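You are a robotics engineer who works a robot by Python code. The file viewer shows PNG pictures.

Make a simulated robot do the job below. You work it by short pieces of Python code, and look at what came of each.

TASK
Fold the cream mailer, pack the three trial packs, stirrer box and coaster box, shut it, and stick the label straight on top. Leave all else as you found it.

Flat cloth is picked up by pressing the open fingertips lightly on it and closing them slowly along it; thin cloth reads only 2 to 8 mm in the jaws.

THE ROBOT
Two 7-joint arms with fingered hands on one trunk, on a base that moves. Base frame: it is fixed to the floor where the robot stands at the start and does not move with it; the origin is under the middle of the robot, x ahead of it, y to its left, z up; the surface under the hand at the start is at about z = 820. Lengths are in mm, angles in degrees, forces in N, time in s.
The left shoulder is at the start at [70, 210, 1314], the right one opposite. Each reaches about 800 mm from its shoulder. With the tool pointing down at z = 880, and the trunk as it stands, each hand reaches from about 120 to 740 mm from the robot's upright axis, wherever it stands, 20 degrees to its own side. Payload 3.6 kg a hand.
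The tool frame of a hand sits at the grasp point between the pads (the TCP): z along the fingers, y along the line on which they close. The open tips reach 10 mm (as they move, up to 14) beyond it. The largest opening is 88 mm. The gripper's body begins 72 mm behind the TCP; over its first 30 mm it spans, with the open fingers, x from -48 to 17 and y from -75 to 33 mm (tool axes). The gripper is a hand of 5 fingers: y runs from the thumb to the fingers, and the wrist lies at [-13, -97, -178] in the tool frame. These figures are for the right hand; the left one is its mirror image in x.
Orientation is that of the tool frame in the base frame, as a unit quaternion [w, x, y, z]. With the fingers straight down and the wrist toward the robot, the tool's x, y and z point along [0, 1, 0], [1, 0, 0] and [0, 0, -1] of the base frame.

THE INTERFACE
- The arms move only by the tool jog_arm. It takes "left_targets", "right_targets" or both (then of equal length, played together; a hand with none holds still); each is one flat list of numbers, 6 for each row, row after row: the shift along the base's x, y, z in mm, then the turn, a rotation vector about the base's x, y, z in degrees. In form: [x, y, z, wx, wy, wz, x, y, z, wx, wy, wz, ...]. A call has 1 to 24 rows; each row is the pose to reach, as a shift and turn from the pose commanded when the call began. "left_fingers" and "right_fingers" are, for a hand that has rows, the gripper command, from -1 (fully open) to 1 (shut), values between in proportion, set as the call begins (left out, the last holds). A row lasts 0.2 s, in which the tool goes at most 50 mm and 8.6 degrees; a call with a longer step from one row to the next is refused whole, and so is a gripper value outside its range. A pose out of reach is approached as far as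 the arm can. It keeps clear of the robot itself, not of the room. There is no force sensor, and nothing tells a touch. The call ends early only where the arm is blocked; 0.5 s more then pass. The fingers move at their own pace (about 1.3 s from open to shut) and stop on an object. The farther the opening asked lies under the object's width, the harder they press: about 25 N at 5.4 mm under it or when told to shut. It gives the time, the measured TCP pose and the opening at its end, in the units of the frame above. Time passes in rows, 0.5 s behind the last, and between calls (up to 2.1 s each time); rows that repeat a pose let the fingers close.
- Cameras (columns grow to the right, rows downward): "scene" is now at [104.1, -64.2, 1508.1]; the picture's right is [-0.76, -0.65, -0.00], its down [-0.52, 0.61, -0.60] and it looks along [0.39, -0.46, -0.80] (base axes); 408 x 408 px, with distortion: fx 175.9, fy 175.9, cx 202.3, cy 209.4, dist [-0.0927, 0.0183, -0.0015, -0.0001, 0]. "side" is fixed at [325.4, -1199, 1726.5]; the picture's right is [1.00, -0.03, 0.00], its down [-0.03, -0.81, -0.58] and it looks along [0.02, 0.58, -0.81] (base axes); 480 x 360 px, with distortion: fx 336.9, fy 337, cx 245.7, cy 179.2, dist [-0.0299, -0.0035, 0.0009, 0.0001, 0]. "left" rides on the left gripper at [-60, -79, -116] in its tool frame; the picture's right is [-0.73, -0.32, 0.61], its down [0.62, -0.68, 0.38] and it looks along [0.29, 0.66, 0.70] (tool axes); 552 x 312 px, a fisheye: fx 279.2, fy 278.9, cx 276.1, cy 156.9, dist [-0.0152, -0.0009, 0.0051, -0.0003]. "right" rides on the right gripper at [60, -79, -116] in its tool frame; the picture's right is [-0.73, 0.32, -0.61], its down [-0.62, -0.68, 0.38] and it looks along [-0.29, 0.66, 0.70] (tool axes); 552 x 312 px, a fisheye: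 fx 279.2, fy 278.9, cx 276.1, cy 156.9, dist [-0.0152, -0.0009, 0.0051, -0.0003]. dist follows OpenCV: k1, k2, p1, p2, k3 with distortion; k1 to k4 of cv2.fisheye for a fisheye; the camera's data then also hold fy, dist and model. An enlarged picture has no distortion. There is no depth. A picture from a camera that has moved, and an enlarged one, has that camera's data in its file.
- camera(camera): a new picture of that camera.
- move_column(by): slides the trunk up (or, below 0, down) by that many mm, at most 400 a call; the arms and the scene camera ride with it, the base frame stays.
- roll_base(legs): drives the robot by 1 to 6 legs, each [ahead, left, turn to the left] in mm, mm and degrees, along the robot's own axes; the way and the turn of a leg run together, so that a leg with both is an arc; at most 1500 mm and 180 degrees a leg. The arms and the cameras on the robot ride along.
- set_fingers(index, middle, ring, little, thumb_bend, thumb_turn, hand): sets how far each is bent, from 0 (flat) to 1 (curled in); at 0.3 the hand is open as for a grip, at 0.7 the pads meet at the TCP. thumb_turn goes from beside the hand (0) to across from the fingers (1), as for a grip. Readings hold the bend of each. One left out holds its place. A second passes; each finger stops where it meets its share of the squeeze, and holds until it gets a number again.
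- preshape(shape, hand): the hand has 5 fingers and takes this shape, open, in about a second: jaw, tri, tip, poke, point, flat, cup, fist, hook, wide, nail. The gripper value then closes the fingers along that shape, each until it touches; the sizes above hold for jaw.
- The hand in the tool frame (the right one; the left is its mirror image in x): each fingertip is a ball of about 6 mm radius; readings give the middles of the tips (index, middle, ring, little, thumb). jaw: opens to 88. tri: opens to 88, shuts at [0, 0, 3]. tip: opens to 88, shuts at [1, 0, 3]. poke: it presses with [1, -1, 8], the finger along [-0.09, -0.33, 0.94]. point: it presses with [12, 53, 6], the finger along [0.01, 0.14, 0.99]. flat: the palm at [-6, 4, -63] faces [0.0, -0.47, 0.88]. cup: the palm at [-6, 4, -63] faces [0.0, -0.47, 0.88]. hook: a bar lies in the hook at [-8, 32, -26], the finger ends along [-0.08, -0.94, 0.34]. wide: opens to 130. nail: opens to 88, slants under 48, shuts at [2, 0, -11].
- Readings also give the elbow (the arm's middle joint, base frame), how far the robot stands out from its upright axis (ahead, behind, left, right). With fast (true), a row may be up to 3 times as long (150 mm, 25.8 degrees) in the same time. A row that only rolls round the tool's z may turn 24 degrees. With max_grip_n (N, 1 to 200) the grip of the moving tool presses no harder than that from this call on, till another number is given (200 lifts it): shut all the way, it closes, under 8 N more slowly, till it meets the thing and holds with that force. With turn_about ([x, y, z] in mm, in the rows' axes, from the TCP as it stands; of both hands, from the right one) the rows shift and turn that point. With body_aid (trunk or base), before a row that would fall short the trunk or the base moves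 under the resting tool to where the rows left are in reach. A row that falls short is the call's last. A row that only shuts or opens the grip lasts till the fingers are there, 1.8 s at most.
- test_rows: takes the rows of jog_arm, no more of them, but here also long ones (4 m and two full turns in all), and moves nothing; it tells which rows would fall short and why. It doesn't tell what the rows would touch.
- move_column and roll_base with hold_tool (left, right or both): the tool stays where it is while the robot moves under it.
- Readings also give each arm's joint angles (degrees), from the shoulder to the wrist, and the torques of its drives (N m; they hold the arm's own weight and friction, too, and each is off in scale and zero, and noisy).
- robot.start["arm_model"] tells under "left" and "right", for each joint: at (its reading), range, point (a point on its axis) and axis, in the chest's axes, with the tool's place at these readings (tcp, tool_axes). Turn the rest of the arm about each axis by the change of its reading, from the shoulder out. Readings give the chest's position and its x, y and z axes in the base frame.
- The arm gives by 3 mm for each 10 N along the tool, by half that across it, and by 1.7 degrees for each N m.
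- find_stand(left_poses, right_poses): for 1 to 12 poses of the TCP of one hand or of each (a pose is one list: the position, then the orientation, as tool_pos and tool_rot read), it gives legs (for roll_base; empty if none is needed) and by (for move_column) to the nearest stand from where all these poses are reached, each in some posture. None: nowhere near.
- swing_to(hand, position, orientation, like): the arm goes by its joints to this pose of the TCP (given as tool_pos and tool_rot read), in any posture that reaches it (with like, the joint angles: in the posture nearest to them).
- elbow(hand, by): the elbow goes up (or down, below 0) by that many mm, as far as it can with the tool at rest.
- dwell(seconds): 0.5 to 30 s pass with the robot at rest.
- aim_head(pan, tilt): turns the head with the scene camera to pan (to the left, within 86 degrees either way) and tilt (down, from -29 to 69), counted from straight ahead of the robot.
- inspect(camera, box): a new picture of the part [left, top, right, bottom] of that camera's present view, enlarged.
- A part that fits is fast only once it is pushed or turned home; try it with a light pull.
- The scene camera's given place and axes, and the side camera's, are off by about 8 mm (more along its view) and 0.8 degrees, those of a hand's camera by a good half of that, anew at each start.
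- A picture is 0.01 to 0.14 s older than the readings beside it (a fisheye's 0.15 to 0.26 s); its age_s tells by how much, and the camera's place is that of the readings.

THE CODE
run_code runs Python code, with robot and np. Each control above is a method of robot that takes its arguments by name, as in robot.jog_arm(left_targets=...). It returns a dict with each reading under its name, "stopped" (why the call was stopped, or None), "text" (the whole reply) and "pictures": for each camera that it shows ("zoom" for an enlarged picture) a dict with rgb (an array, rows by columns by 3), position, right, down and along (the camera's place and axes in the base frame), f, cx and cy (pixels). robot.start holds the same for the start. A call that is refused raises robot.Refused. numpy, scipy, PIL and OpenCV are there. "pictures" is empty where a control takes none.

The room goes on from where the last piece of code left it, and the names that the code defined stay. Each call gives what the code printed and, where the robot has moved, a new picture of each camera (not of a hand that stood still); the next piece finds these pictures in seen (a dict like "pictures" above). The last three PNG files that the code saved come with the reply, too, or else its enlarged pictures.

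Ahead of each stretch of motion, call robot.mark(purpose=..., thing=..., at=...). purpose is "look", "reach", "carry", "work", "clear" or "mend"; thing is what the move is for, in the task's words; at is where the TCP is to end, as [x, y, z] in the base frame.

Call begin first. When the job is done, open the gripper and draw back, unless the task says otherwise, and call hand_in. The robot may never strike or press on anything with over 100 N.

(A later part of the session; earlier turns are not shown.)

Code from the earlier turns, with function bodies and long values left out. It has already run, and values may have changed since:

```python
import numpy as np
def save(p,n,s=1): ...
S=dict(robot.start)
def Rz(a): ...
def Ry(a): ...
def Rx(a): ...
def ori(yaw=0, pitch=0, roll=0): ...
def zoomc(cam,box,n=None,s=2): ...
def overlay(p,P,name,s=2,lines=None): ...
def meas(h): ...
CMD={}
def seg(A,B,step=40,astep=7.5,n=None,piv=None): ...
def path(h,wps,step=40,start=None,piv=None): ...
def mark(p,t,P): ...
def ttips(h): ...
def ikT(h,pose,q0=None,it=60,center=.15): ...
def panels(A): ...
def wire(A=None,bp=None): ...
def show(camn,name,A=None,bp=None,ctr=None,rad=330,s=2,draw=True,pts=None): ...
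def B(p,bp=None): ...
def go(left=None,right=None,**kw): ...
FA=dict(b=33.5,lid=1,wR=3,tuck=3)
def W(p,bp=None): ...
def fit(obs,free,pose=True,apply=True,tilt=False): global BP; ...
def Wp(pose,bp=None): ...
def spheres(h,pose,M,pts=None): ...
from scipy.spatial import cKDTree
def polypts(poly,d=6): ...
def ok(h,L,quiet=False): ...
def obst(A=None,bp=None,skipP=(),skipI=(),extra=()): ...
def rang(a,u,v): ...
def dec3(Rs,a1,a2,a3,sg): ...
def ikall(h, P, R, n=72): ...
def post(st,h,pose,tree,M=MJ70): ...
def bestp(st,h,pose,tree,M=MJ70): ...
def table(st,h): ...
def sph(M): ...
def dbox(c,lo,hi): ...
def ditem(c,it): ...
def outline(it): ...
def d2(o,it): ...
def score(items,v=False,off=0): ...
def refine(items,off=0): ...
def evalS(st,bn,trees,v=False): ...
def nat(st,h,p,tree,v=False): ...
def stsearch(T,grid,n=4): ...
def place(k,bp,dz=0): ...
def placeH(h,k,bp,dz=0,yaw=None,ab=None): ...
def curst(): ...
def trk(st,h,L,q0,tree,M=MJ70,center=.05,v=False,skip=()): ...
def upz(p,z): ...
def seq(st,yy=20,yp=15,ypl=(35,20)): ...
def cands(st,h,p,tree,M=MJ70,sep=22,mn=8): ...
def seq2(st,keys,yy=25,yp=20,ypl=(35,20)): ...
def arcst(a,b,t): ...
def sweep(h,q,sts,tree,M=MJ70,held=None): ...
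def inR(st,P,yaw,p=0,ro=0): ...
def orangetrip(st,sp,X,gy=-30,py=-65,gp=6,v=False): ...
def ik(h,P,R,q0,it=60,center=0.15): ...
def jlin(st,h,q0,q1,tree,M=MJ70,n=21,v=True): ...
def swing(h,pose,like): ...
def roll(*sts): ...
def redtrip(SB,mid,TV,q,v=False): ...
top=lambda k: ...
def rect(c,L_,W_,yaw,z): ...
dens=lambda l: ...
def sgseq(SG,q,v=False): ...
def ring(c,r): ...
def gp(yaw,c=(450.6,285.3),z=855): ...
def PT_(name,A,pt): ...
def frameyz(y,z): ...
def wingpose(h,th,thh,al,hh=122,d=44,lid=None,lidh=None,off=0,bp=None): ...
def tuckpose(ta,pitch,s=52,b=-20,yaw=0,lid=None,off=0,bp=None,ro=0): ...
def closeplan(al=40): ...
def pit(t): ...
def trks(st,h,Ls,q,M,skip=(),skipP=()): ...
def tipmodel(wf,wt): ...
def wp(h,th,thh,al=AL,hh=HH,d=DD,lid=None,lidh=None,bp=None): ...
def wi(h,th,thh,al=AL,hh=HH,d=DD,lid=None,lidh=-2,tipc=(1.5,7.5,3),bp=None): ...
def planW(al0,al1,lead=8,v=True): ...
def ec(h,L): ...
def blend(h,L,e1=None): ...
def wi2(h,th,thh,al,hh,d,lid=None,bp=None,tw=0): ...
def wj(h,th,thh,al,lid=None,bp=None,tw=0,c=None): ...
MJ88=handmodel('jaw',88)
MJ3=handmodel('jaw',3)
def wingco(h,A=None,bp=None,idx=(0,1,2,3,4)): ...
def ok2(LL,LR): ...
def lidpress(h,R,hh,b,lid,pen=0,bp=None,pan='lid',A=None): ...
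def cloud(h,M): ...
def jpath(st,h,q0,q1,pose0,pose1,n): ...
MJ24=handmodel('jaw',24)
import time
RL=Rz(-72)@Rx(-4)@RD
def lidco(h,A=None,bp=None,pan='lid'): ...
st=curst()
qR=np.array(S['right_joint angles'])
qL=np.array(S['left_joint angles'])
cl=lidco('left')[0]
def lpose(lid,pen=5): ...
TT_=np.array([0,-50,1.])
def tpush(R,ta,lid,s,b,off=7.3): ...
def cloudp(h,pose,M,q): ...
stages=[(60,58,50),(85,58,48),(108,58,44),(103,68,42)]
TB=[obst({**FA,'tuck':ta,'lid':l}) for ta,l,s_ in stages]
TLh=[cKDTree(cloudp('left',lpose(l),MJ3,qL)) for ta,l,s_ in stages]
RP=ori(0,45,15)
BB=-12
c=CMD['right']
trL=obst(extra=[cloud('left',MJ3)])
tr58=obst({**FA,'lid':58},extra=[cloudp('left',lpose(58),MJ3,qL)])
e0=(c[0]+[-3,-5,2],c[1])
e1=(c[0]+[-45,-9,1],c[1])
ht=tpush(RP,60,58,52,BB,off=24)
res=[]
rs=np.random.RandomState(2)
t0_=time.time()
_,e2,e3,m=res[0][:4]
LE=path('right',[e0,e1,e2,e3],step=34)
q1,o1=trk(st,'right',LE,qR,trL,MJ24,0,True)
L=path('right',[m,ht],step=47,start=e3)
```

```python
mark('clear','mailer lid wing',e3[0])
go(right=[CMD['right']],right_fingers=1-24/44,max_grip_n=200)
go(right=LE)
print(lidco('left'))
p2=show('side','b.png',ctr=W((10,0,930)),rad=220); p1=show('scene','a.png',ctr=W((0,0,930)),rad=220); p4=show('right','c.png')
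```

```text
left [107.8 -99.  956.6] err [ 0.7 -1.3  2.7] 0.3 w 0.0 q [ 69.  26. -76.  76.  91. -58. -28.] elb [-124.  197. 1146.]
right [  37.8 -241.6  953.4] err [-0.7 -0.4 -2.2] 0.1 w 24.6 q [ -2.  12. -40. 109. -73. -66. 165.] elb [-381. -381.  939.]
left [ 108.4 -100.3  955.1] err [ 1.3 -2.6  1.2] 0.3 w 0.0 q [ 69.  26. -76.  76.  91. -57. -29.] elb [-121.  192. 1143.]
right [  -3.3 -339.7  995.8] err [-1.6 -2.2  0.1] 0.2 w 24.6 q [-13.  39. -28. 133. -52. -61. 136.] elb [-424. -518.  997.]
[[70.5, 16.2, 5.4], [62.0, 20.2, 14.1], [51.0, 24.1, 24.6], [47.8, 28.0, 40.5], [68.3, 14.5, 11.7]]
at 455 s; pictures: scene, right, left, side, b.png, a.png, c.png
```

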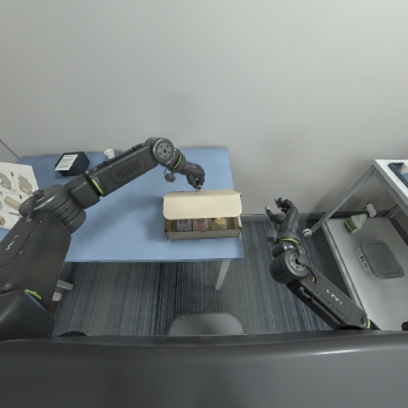

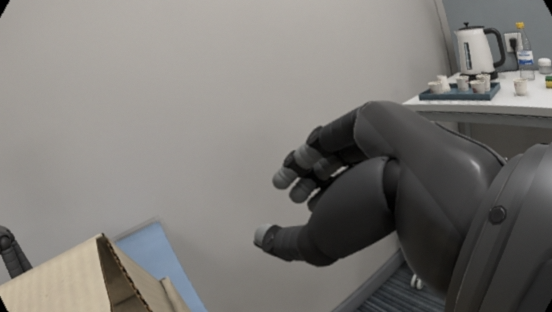

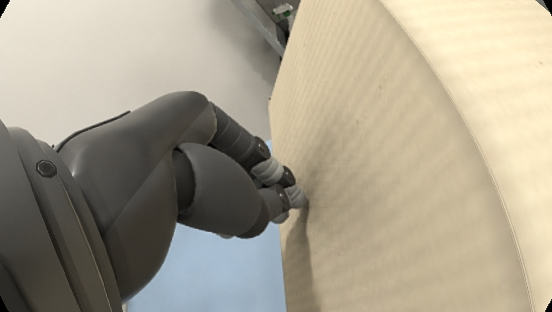

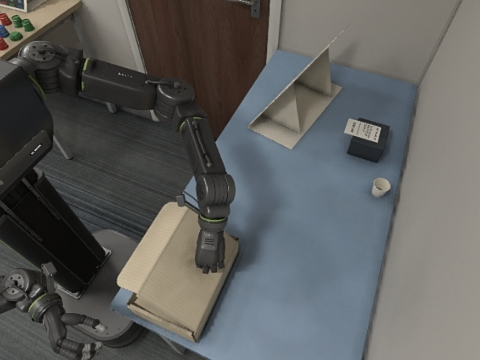

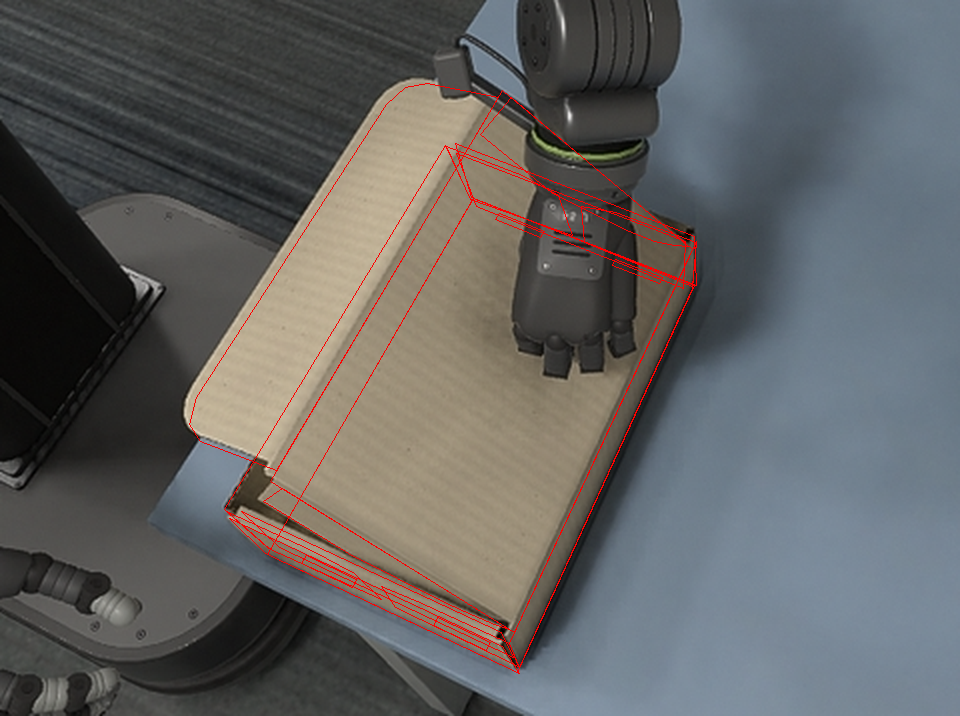

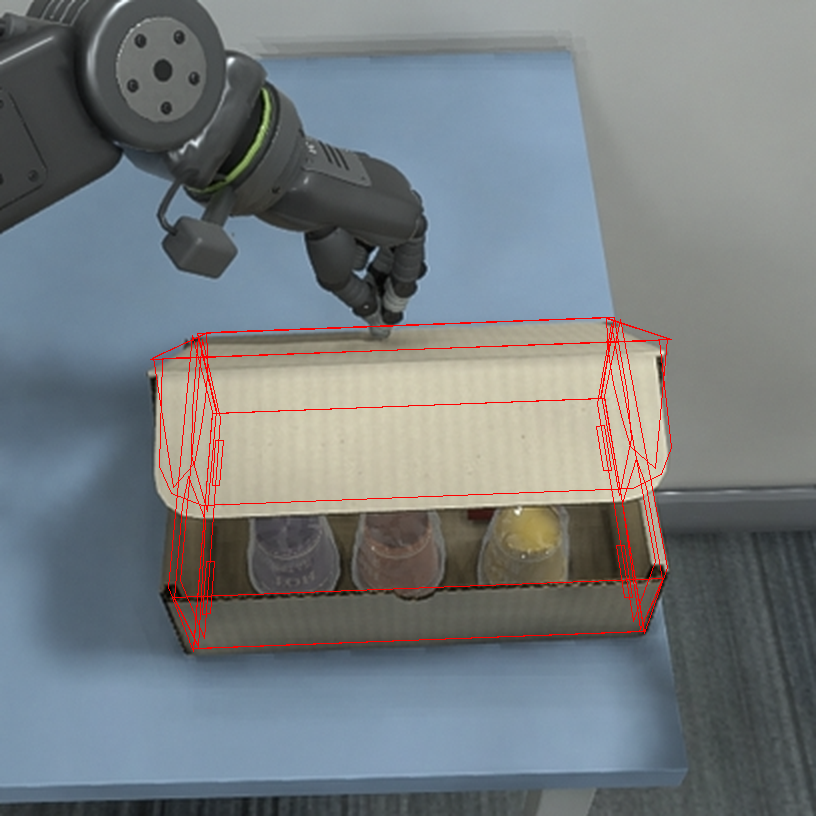

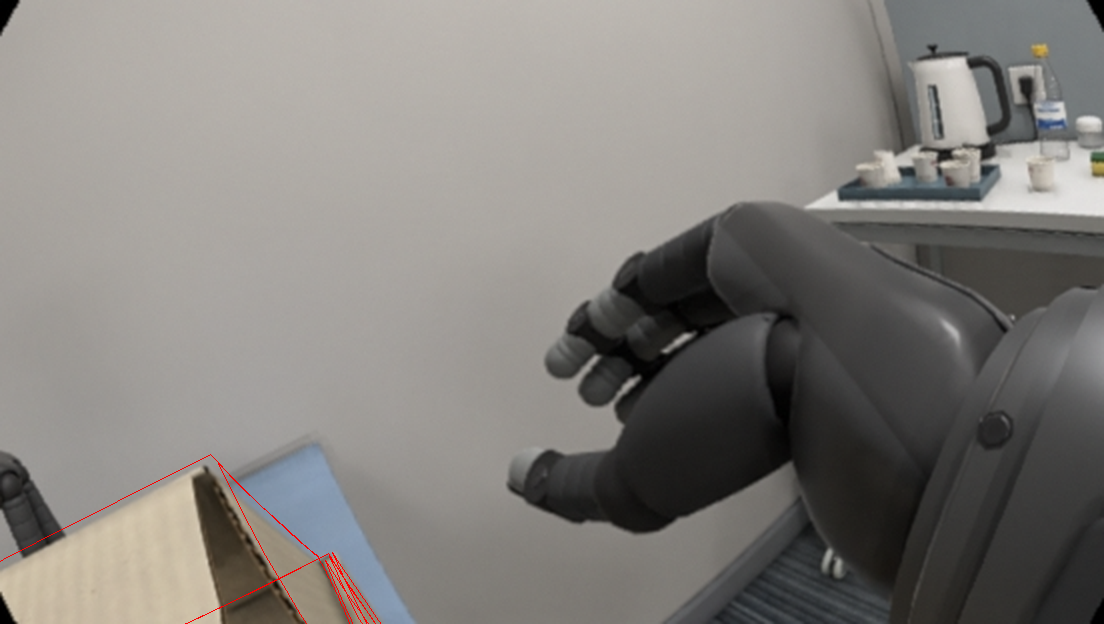

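```python
obs=[(p2,2,[('lid',334.5,-123.5,265,474),('base',88,-132.5,521,668),('f',-164.5,-129.5,229,507),('tuck',401,-112,184,412),('tuck',401,112,404,82)]),(p1,2,[('lid',334.5,123.5,148,374),('lid',334.5,-123.5,664,351),('f',-164.5,0,412,592),('f',-88,132.5,189,654),('f',-88,-132.5,645,636),('f',-164.5,129.5,171,597),('tuck',407,0,413,513)]),(p4,2,[('lid',334.5,-123.5,207,467)])]
A,bp=fit(obs,['lid','f','tuck']); print(lidco('left')[0])
l_=FA['lid']; ht=tpush(RP,FA['tuck'],l_,60,BB,off=22); trL=obst(extra=[cloud('left',MJ3)]); qR=np.array(S['right_joint angles'])
m1=(np.array([15,-290,1052.]),seg(CMD['right'],ht,n=3)[0][1]); m2=(np.array([15,-215,1072.]),seg(CMD['right'],ht,n=4)[2][1])
L=path('right',[m1,m2,ht],step=47); q2,o=trk(st,'right',L,qR,trL,MJ88,0,True); print(ht[0].round(),ok('right',L))
```

```text
BP [  57.4 -118.4    1.2] {'lid': 49.2, 'f': 87.2, 'tuck': 59.9} res [ 0. -0. -2. -1. -0. -0. -0.  3. -3.  0. -1. -1.  1.  0.  1. -3.  0. -0.
 -2. -1. -1.  0.  0. -2. -0.  2.]
[68.2, 13.4, 9.0]
  mg [9, 7, 5, 4, 4, 4, 4, 5, 8] 
  hand [38, 26, 20, 15, 17, 20, 24, 18, 14] 
  arm [135, 132, 133, 132, 131, 132, 132, 132, 135] 
  body 85.0 dq 9.0 q [ 24.  27. -60. 136. -33. -73.  68.] E [-259. -452.  989.]
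[  -5. -132. 1057.] True
at 455 s; pictures: scene, side
```

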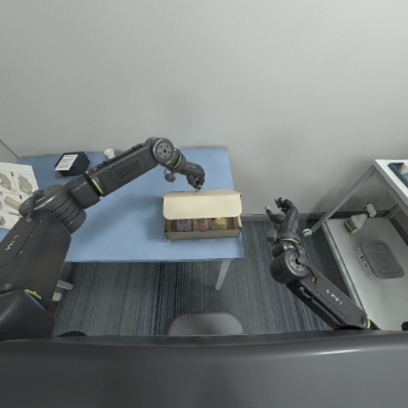

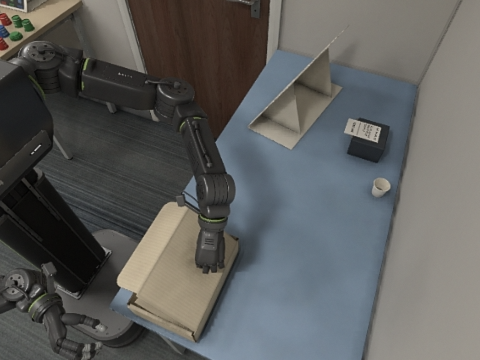

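```python
mark('reach','mailer tuck flap',ht[0])
go(right=L,right_fingers=-1)
P,R=meas('right'); TT_=(ttips('right')[4]-P)@R; print(TT_.round(1),lidco('right',pan='tuck')[4])
p2=show('side','b.png',ctr=W((-10,0,950)),rad=220); p4=show('right','c.png'); save(zoomc('left',[230,130,350,250]),'a.png',1)
```

```text
left [108.4 -99.7 955.2] err [ 1.3 -2.   1.3] 0.3 w 0.0 q [ 69.  26. -76.  76.  91. -57. -28.] elb [-118.  197. 1144.]
right [  -5.4 -132.2 1057. ] err [-0.8 -0.3  0.2] 0.3 w 81.9 q [ 21.  26. -58. 136. -33. -71.  65.] elb [-271. -447.  982.]
[ -0.1 -49.5   0.9] [60.2, -12.4, 22.5]
at 459 s; pictures: scene, right, side, b.png, c.png, a.png
```

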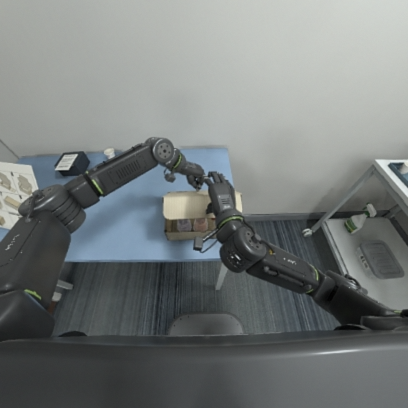

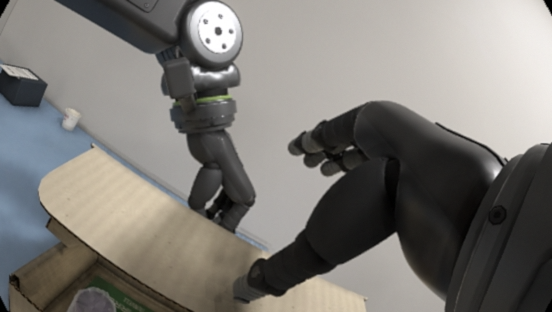

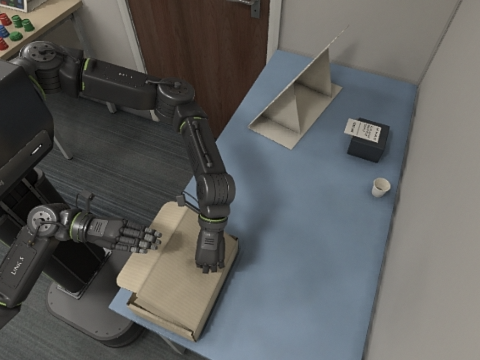

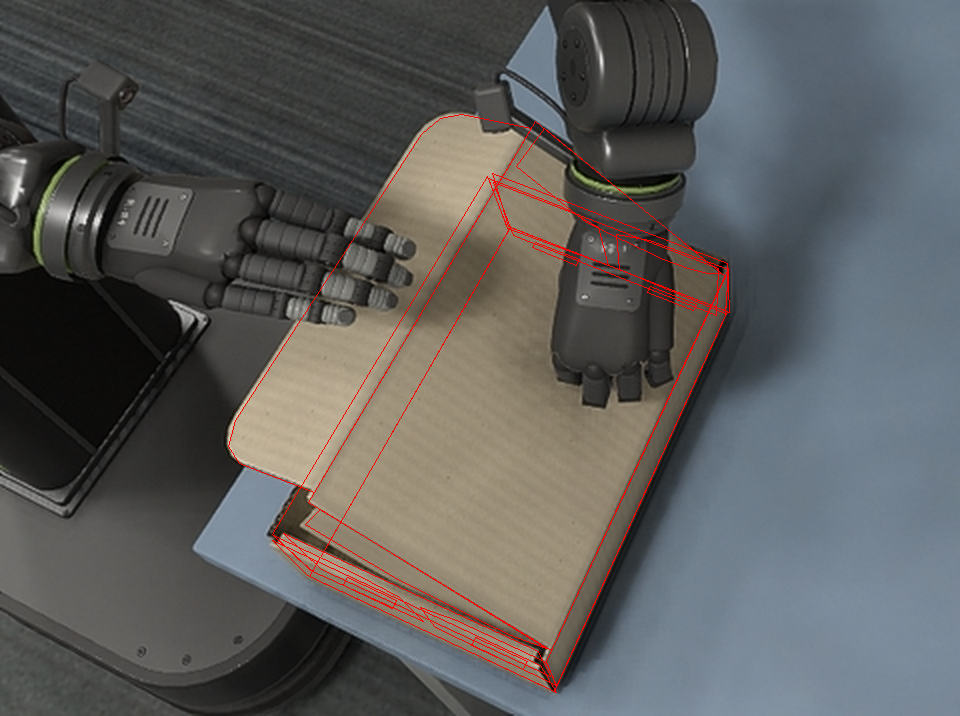

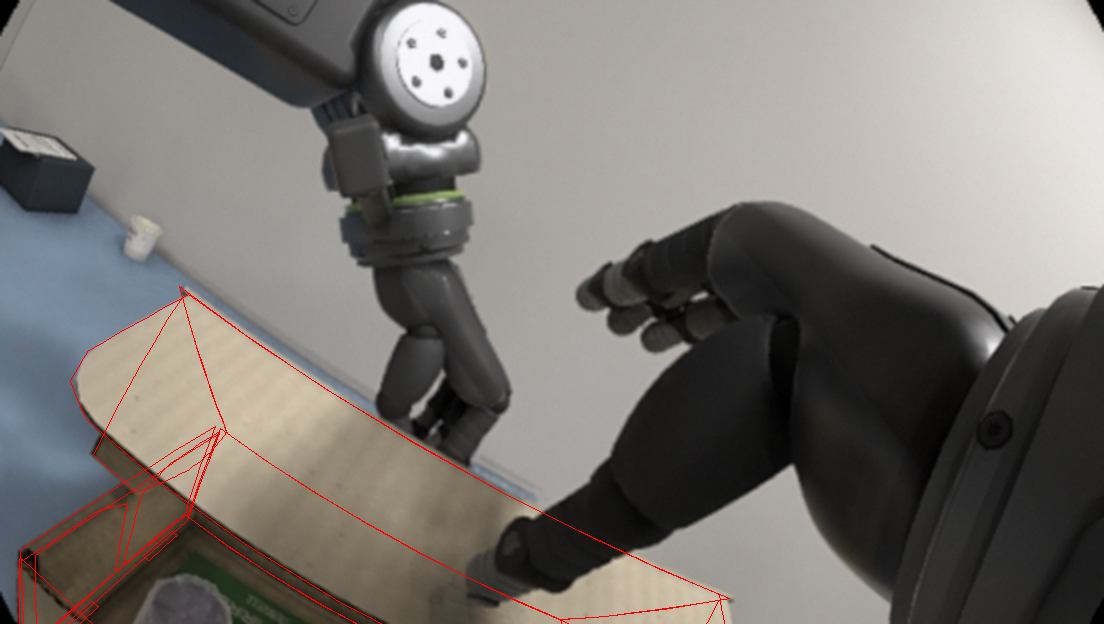

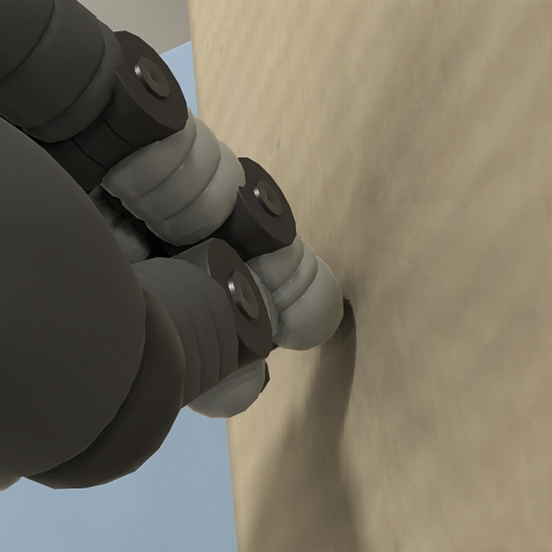

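```python
Lt=[tpush(RP,60,l_,60,BB,off=12)]+[tpush(RP,ta,l_,s_,BB) for ta,s_ in zip(np.linspace(62,90,5),np.linspace(60,53,5))]
mark('work','mailer tuck flap',tpush(RP,108,l_,50,BB)[0])
go(right=Lt)
FA['tuck']=90
print(lidco('left')[0],lidco('right',pan='tuck')[4],S['right_bend'])
p2=show('side','b.png',ctr=W((-10,0,950)),rad=220); p4=show('right','c.png'); p1=show('scene','a.png',ctr=W((0,0,930)),rad=220)
```

```text
left [108.3 -99.9 955.1] err [ 1.1 -2.2  1.2] 0.3 w 0.0 q [ 69.  26. -76.  76.  91. -57. -29.] elb [-118.  197. 1144.]
right [  14.7 -132.2 1016.7] err [-2.4 -0.8 -2.1] 0.2 w 81.9 q [ 19.  27. -58. 129. -36. -63.  71.] elb [-282. -450.  980.]
[68.3, 13.8, 8.9] [57.7, -11.4, 8.6] [0.31, 0.31, 0.3, 0.3, 0.34, 0.97]
at 461 s; pictures: scene, right, side, b.png, c.png, a.png
```

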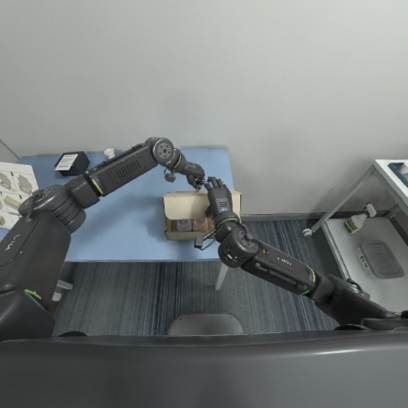

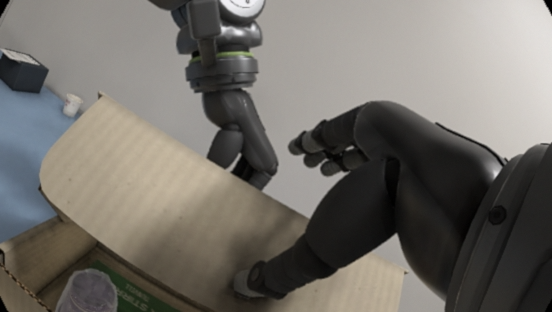

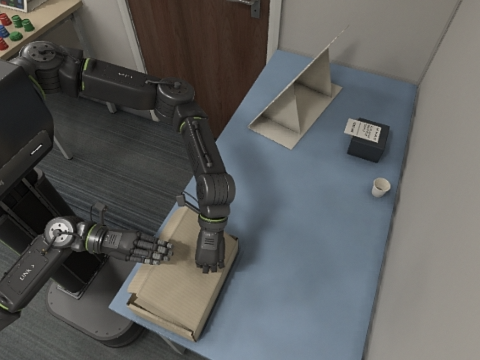

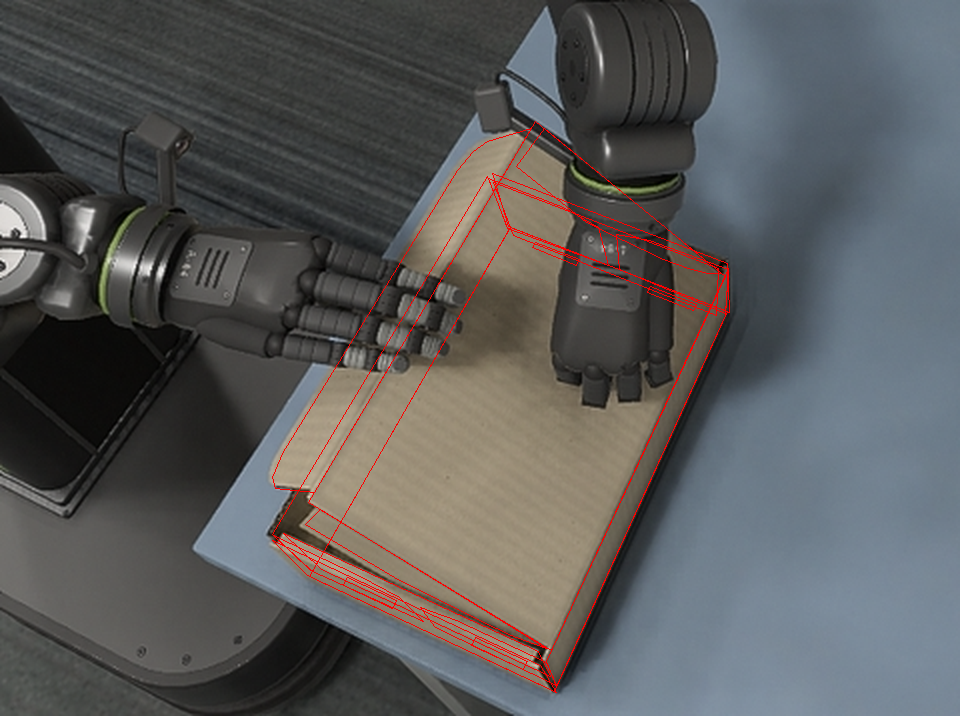

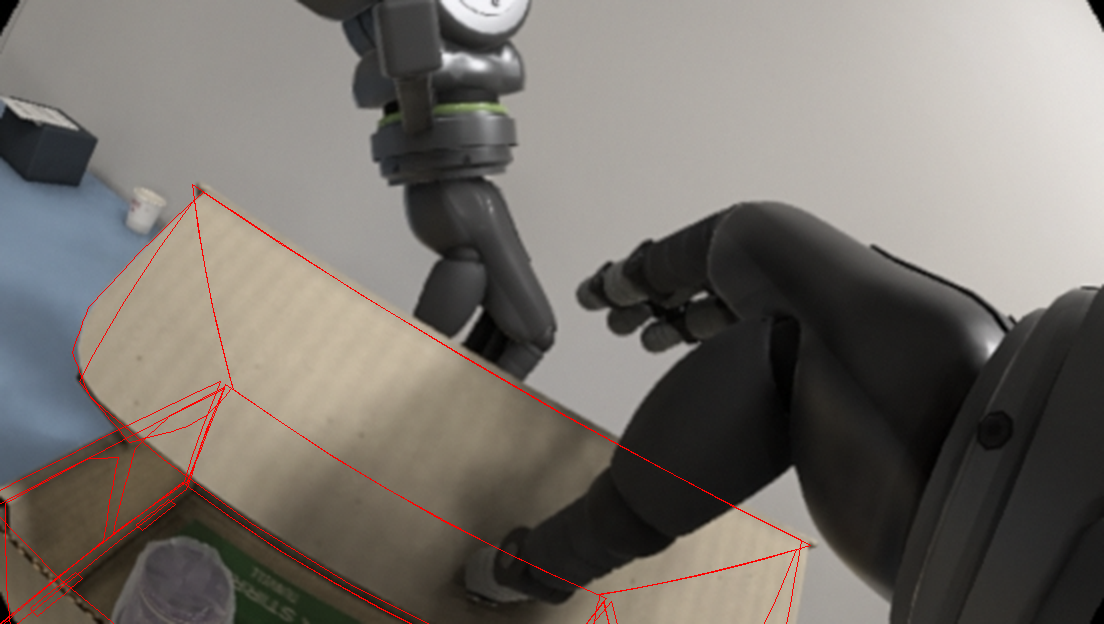

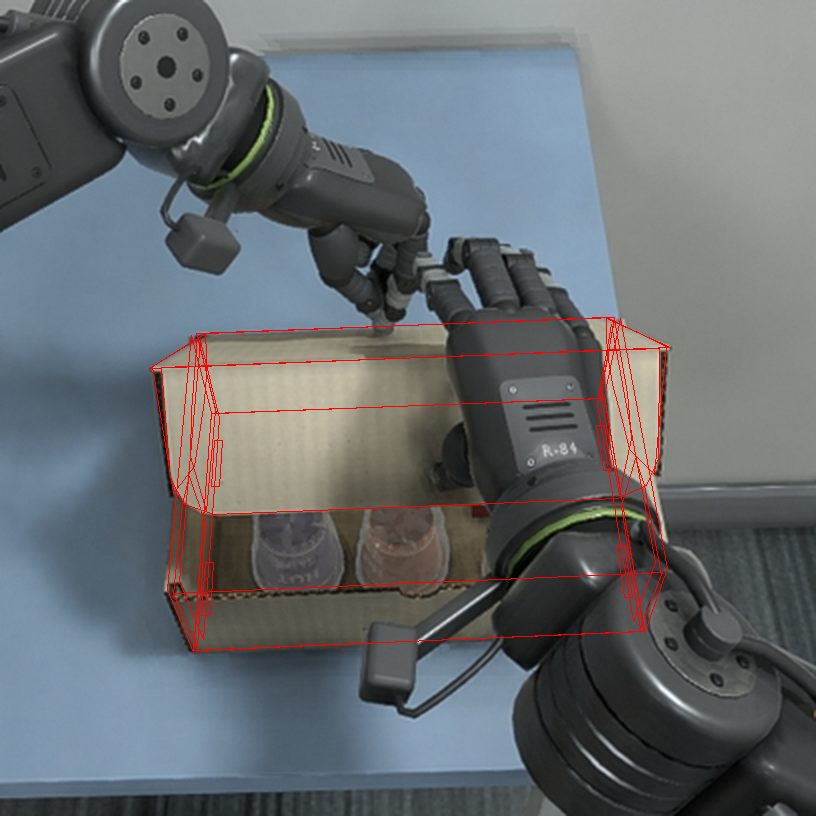

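```python
cl=lidco('left')[0]; qR=np.array(S['right_joint angles']); qL=np.array(S['left_joint angles'])
sch=[(97,l_,55),(103,l_+1,53),(107,53,51),(108,56.5,49),(107,60,47),(106,63,45),(105,66,42),(104,69,38)]
LR=[tpush(RP,ta,l,s_,BB) for ta,l,s_ in sch]; LR=[(p_[0]+[1.5,0,1.5],p_[1]) for p_ in LR]
e0=CMD['left'][0]-lidpress('left',RL,cl[0],cl[1],l_)[0]
LLf=[(lidpress('left',RL,cl[0]+(l-l_)*.1,cl[1],l)[0]+e0+[0,0,-1.*min(1,(l-l_)/4)],RL) for ta,l,s_ in sch]
for (ta,l,s_),pr_,pl_ in zip(sch,LR,LLf):
    A={**FA,'tuck':ta,'lid':l}; c_,r_=spheres('right',pr_,MJ88); pf=cKDTree(polypts(W(panels(A)['f']),3)); tip,_=PT_('tuck',A,(407,0))
    print(ta,l,'tip',tip[[0,2]].round(),'thumb',B(pr_[0]+pr_[1]@TT_)[[0,2]].round(),'wall',(pf.query(c_)[0]-r_-1.5).min().round(),'left',(cKDTree(cloudp('left',pl_,MJ3,qL)).query(c_)[0]-r_).min().round())
assert ok2(LLf,LR)
mark('work','mailer lid and tuck flap',LR[-1][0])
go(left=LLf,right=LR)
FA.update(tuck=104,lid=69)
print(lidco('left')[0],lidco('right',pan='tuck')[4],S['right_bend'])
p2=show('side','b.png',ctr=W((-10,0,920)),rad=200); p4=show('right','c.png',draw=False); p1=show('scene','a.png',ctr=W((0,0,910)),rad=200,draw=False)
```

```text
97 49.2 tip [-76. 958.] thumb [-70. 978.] wall 73.0 left 37.0
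103 50.2 tip [-71. 951.] thumb [-66. 973.] wall 69.0 left 31.0
107 53 tip [-69. 941.] thumb [-66. 965.] wall 62.0 left 27.0
108 56.5 tip [-70. 931.] thumb [-68. 957.] wall 54.0 left 25.0
107 60 tip [-73. 922.] thumb [-71. 950.] wall 45.0 left 24.0
106 63 tip [-75. 913.] thumb [-74. 943.] wall 38.0 left 24.0
105 66 tip [-76. 905.] thumb [-76. 938.] wall 33.0 left 24.0
104 69 tip [-78. 896.] thumb [-78. 933.] wall 28.0 left 23.0
every row is in reach
left fingertips at the last pose, as now bent (base frame): [[215.0, -879.0, 934.0], [228.0, -880.0, 934.0], [243.0, -883.0, 935.0], [257.0, -886.0, 944.0], [220.0, -883.0, 938.0]]
right fingertips at the last pose, as now bent (base frame): [[173.0, -883.0, 1001.0], [170.0, -8
left [  91.6 -100.3  939.3] err [ 1.5 -2.2  3.7] 0.2 w 0.0 q [ 67.  28. -78.  80.  90. -55. -28.] elb [-122.  205. 1141.]
right [  15.4 -133.   966.9] err [ 1.  -1.5 -2. ] 0.2 w 80.0 q [ 14.  27. -58. 122. -44. -56.  78.] elb [-307. -451.  972.]
[70.1, 13.8, 10.4] [39.2, -13.3, 5.9] [0.31, 0.31, 0.3, 0.3, 0.36, 0.97]
at 467 s; pictures: scene, right, left, side, b.png, c.png, a.png
```

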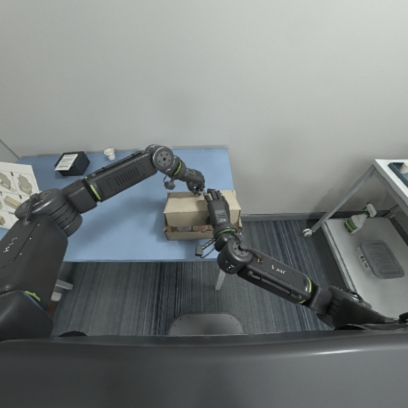

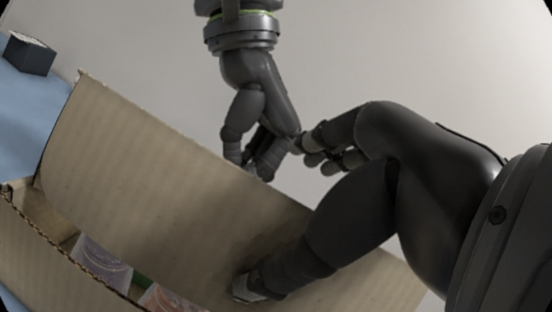

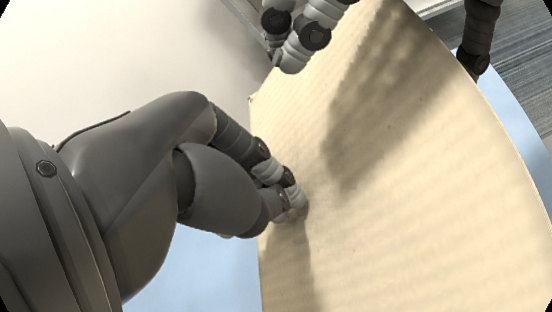

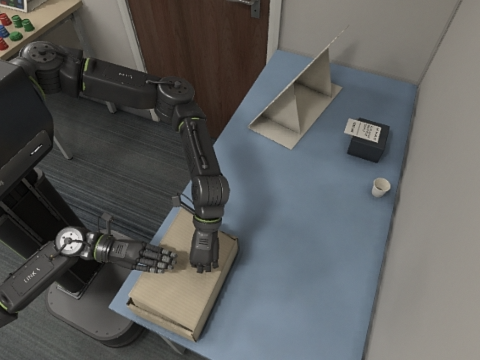

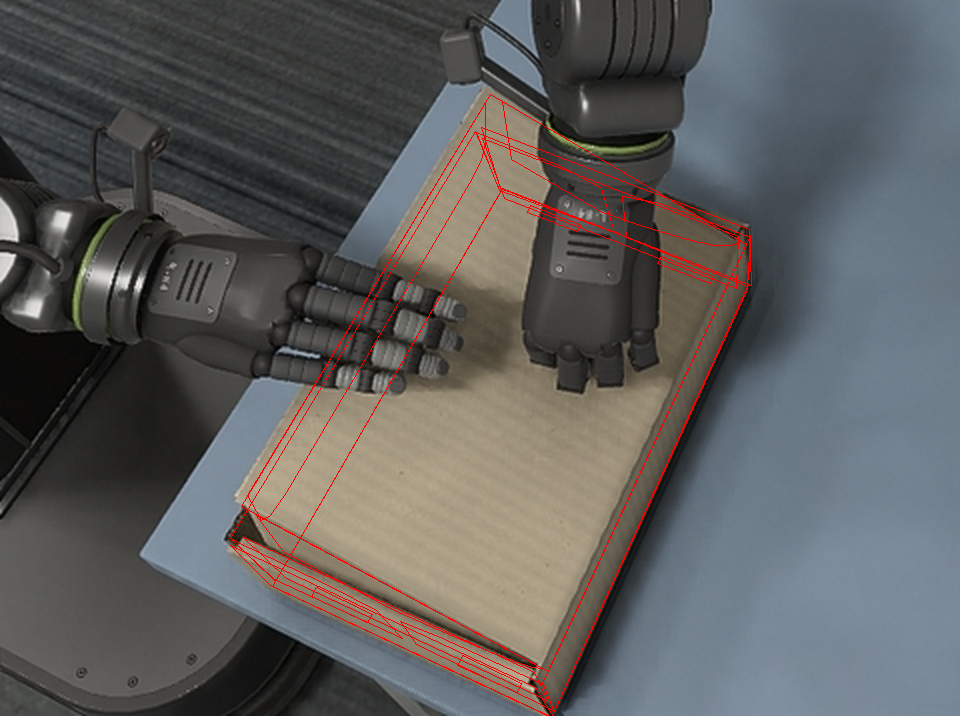

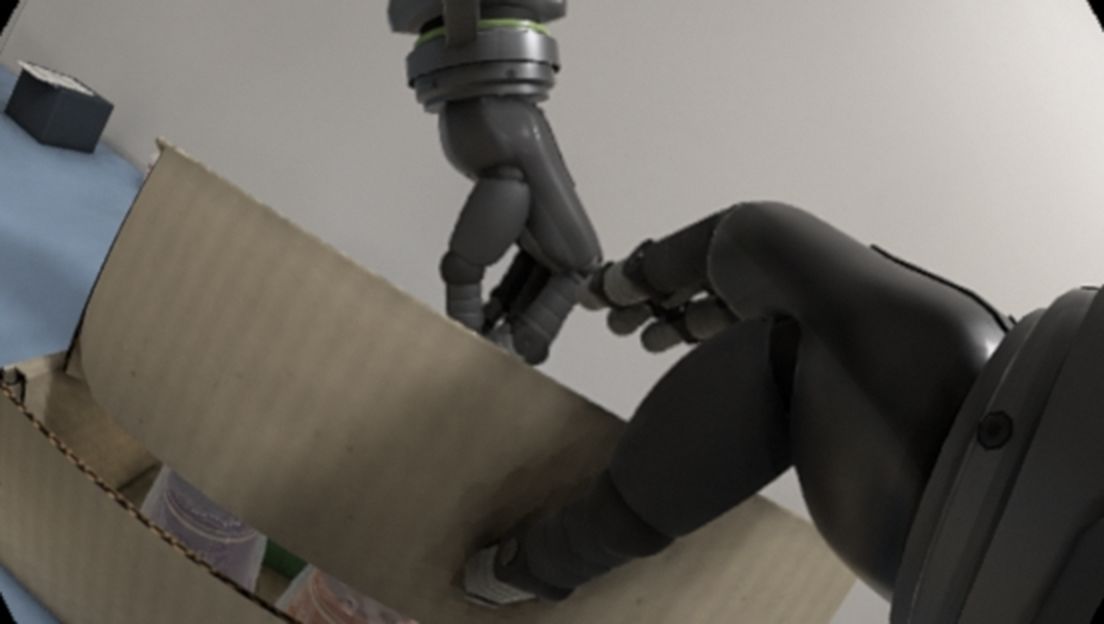

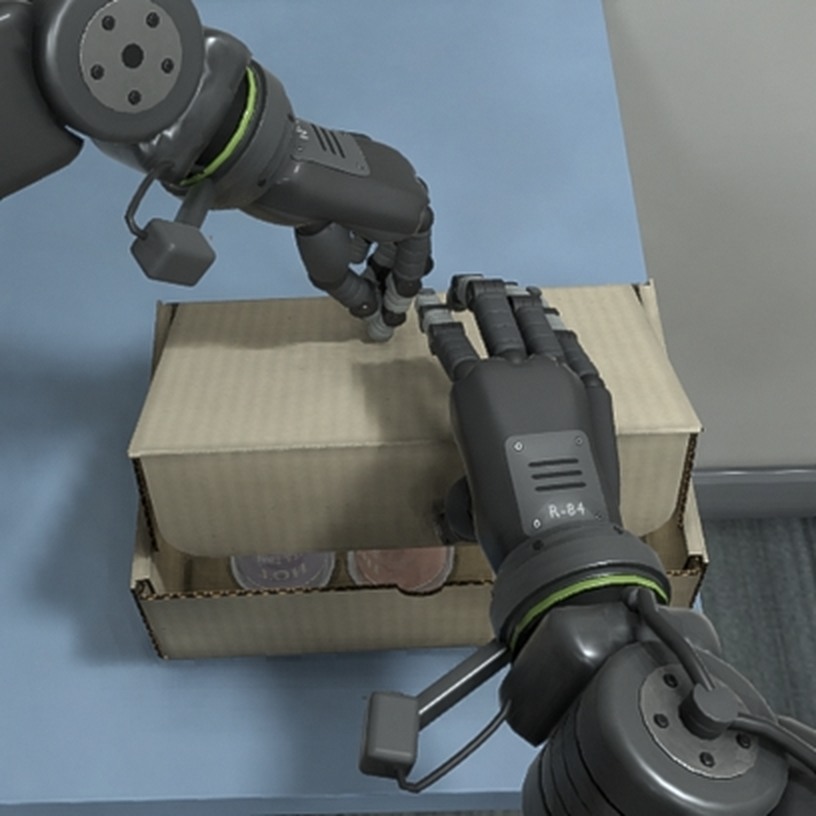

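```python
obs=[(p2,2,[('lid',334.5,-123.5,236,496),('lid',334.5,123.5,480,90),('f',-164.5,-129.5,229,541)]),(p1,2,[('lid',334.5,123.5,130,454),('lid',334.5,-123.5,702,429),('f',-88,132.5,164,658),('f',-164.5,129.5,143,599),('f',-164.5,-129.5,699,572),('tuck',407,98,205,556),('b',164.5,129.5,168,303),('b',164.5,-129.5,640,285)]),(p4,2,[('lid',334.5,123.5,160,140),('tuck',407,98,120,435)])]
A,bp=fit(obs,['lid','f','tuck','b']); print(lidco('left')[0],lidco('right',pan='tuck')[4],PT_('tuck',FA,(407,0))[0].round())
overlay(p1,None,'a.png',2,wire())
```

```text
BP [  56.2 -118.8    1.6] {'lid': 62.6, 'f': 86.0, 'tuck': 109.7, 'b': 90.2} res [-1.  3.  3. -2. -2. -1. -1.  1.  1. -0.  1. -0. -0. -1.  0. -1.  3. -0.
 -1.  1.  1. -1. -1.  1. -3. -5.]
[65.9, 13.9, 8.4] [48.3, -12.4, 5.6] [-74.   0. 906.]
at 467 s; pictures: a.png
```

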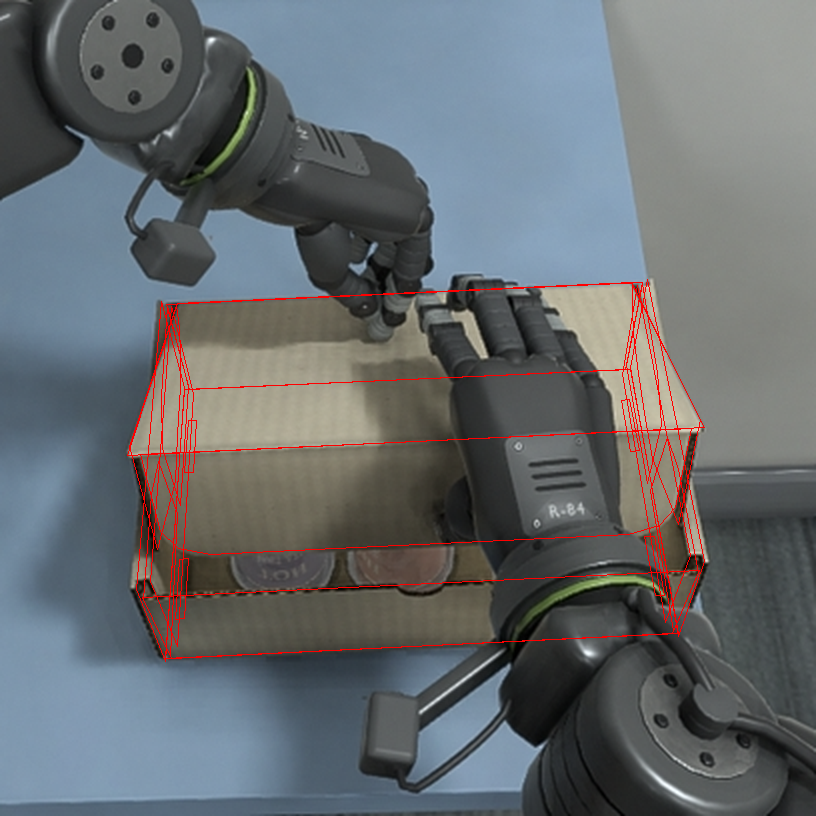

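```python
cl=lidco('left')[0]; l_=FA['lid']; P,R=meas('right'); TT_=(ttips('right')[4]-P)@R
sch=[(108,65.5,46),(106,68.5,42),(104,71,37),(102.5,73.5,32),(101,76,27)]
eR=CMD['right'][0]-tpush(RP,FA['tuck'],l_,48.3,BB)[0]; print(eR.round(1))
LR=[(tpush(RP,ta,l,s_,BB)[0]+eR,RP) for ta,l,s_ in sch]
e0=CMD['left'][0]-lidpress('left',RL,cl[0],cl[1],l_)[0]
LLf=[(lidpress('left',RL,cl[0]+(l-l_)*.1,cl[1],l)[0]+e0+[0,0,-1.*min(1,(l-l_)/4)],RL) for ta,l,s_ in sch]
assert ok2(LLf,LR)
go(left=LLf,right=LR)
FA.update(tuck=101,lid=76)
print(lidco('left')[0],lidco('right',pan='tuck')[4],S['right_bend'])
p2=show('side','b.png',ctr=W((-10,0,900)),rad=200); p4=show('right','c.png',draw=False); p1=show('scene','a.png',ctr=W((0,0,900)),rad=200,draw=False)
```

```text
[0.8 0.9 1.7]
every row is in reach
left fingertips at the last pose, as now bent (base frame): [[208.0, -876.0, 920.0], [221.0, -876.0, 920.0], [236.0, -880.0, 921.0], [249.0, -883.0, 930.0], [213.0, -879.0, 923.0]]
right fingertips at the last pose, as now bent (base frame): [[164.0, -880.0, 984.0], [161.0, -89
left [  84.9 -101.7  926.4] err [ 3.1 -3.4  5.3] 0.2 w 0.0 q [ 66.  29. -78.  81.  89. -53. -27.] elb [-132.  204. 1136.]
right [   3.5 -132.9  950.6] err [-2.  -1.2 -1.4] 0.5 w 80.0 q [ 12.  26. -59. 120. -49. -56.  81.] elb [-319. -450.  968.]
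[65.7, 12.7, 9.3] [25.7, -11.6, 8.3] [0.31, 0.31, 0.3, 0.3, 0.36, 0.97]
at 471 s; pictures: scene, right, left, side, b.png, c.png, a.png
```

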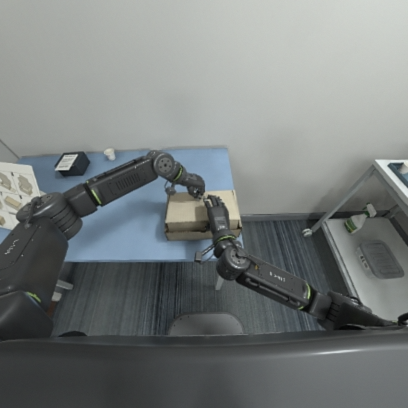

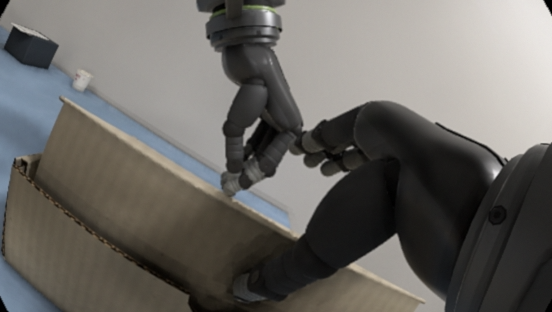

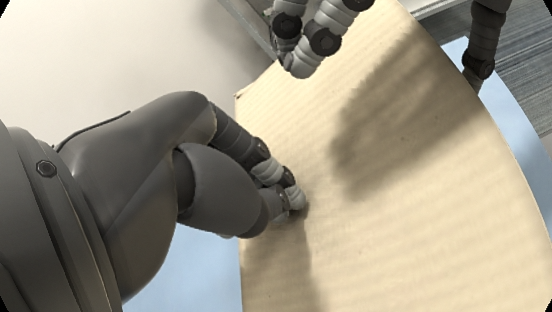

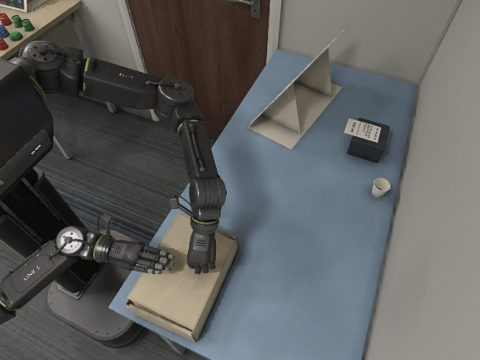

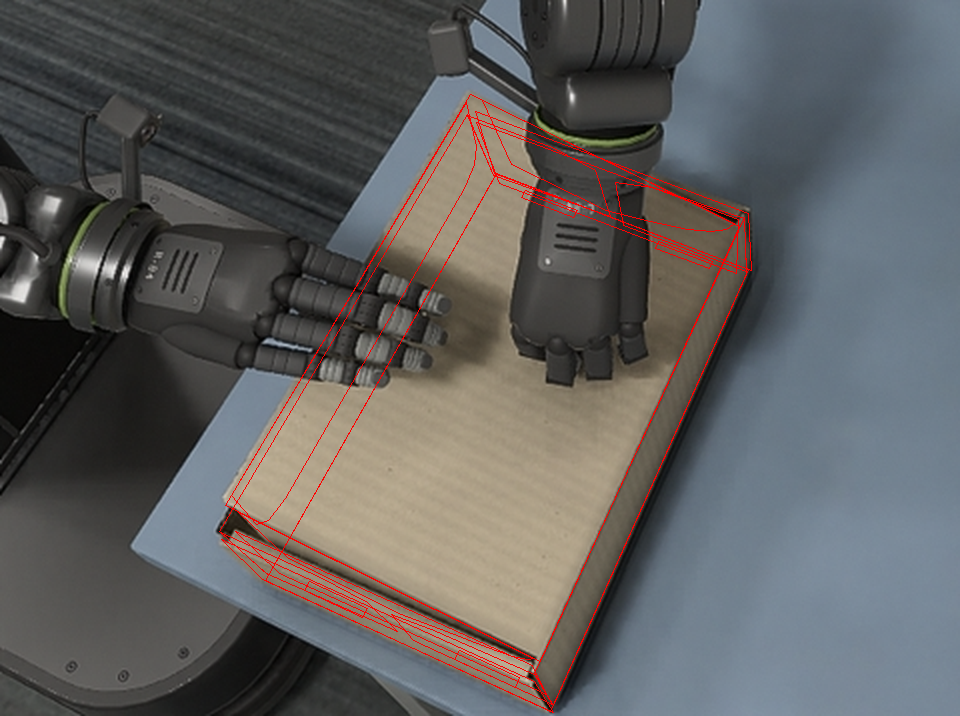

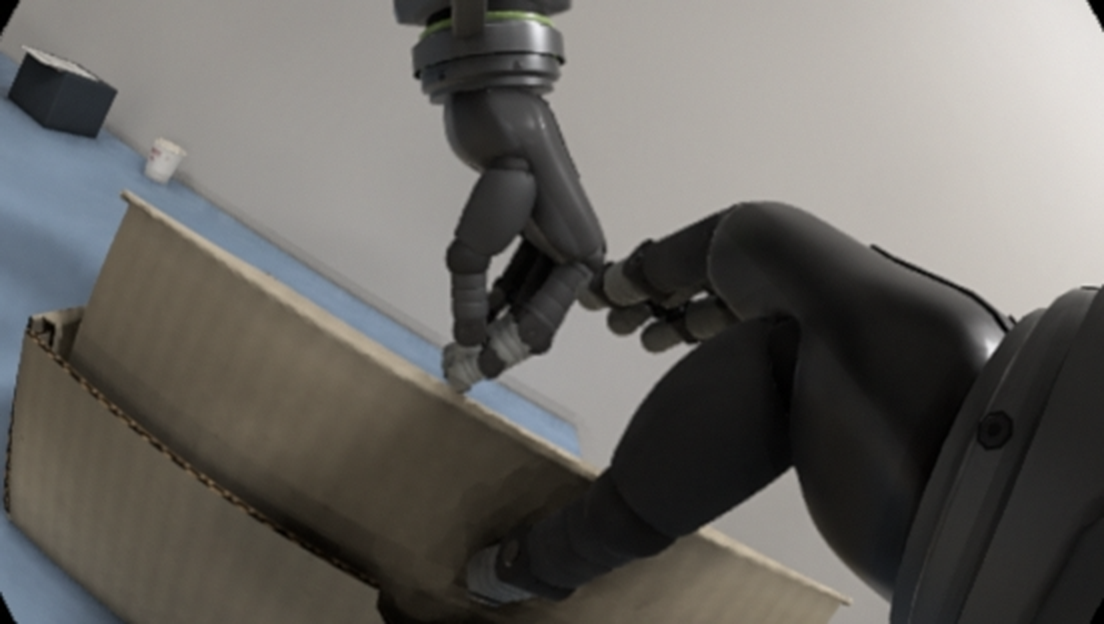

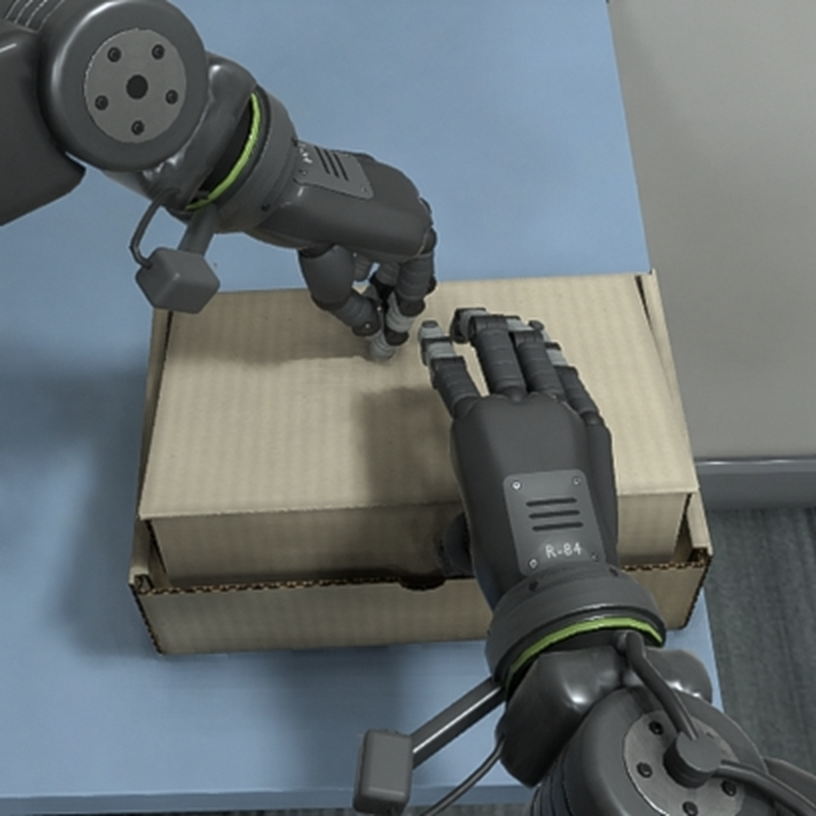

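```python
FA.update(lid=74,tuck=97); BP=np.array([55,-118.5,1.6]); c=CMD['right']; qR=np.array(S['right_joint angles'])
RQ=ori(18,12,5); pq=lidpress('right',RQ,150,-22,74); hq=(pq[0]+[0,0,18],RQ)
w1=(c[0]+[-12,0,6],c[1]); w2=(c[0]+[-22,-4,45],seg(c,hq,n=4)[0][1])
L1=path('right',[w1,w2],step=25); L2=path('right',[(hq[0]+[-3,0,14],RQ),hq],step=20,start=w2)
trL=obst(extra=[cloud('left',MJ3)]); q,o=trk(st,'right',L1,qR,trL,MJ88,0,True); q,o=trk(st,'right',L2,q,trL,MJ88,0,True);  q,o=trk(st,'right',L2[-3:]+[pq],q,trL,MJ3,0,True); print(len(L1),len(L2),hq[0].round(),ok('right',L1+L2))
```

```text
mg [21, 16, 11] 
  hand [7, 18, 31] 
  arm [135, 149, 166] 
  body 69.0 dq 11.0 q [ 17.  28. -58. 133. -29. -69.  64.] E [-291. -457.  977.]
  mg [9, 5, 2, 2, 4] 
  hand [31, 31, 27, 21, 15] 
  arm [165, 163, 160, 159, 148] 
  body 98.0 dq 14.0 q [ 41.  34. -64. 127.  15. -77.  59.] E [-202. -487. 1049.]
  mg [3, 2, 4, 9] 
  hand [29, 26, 14, -3] 
  arm [161, 159, 148, 133] 
  body 140.0 dq 10.0 q [ 39.  35. -65. 125.  14. -72.  58.] E [-208. -491. 1046.]
3 5 [  -0. -149.  968.] True
at 473 s; pictures: scene, side
```

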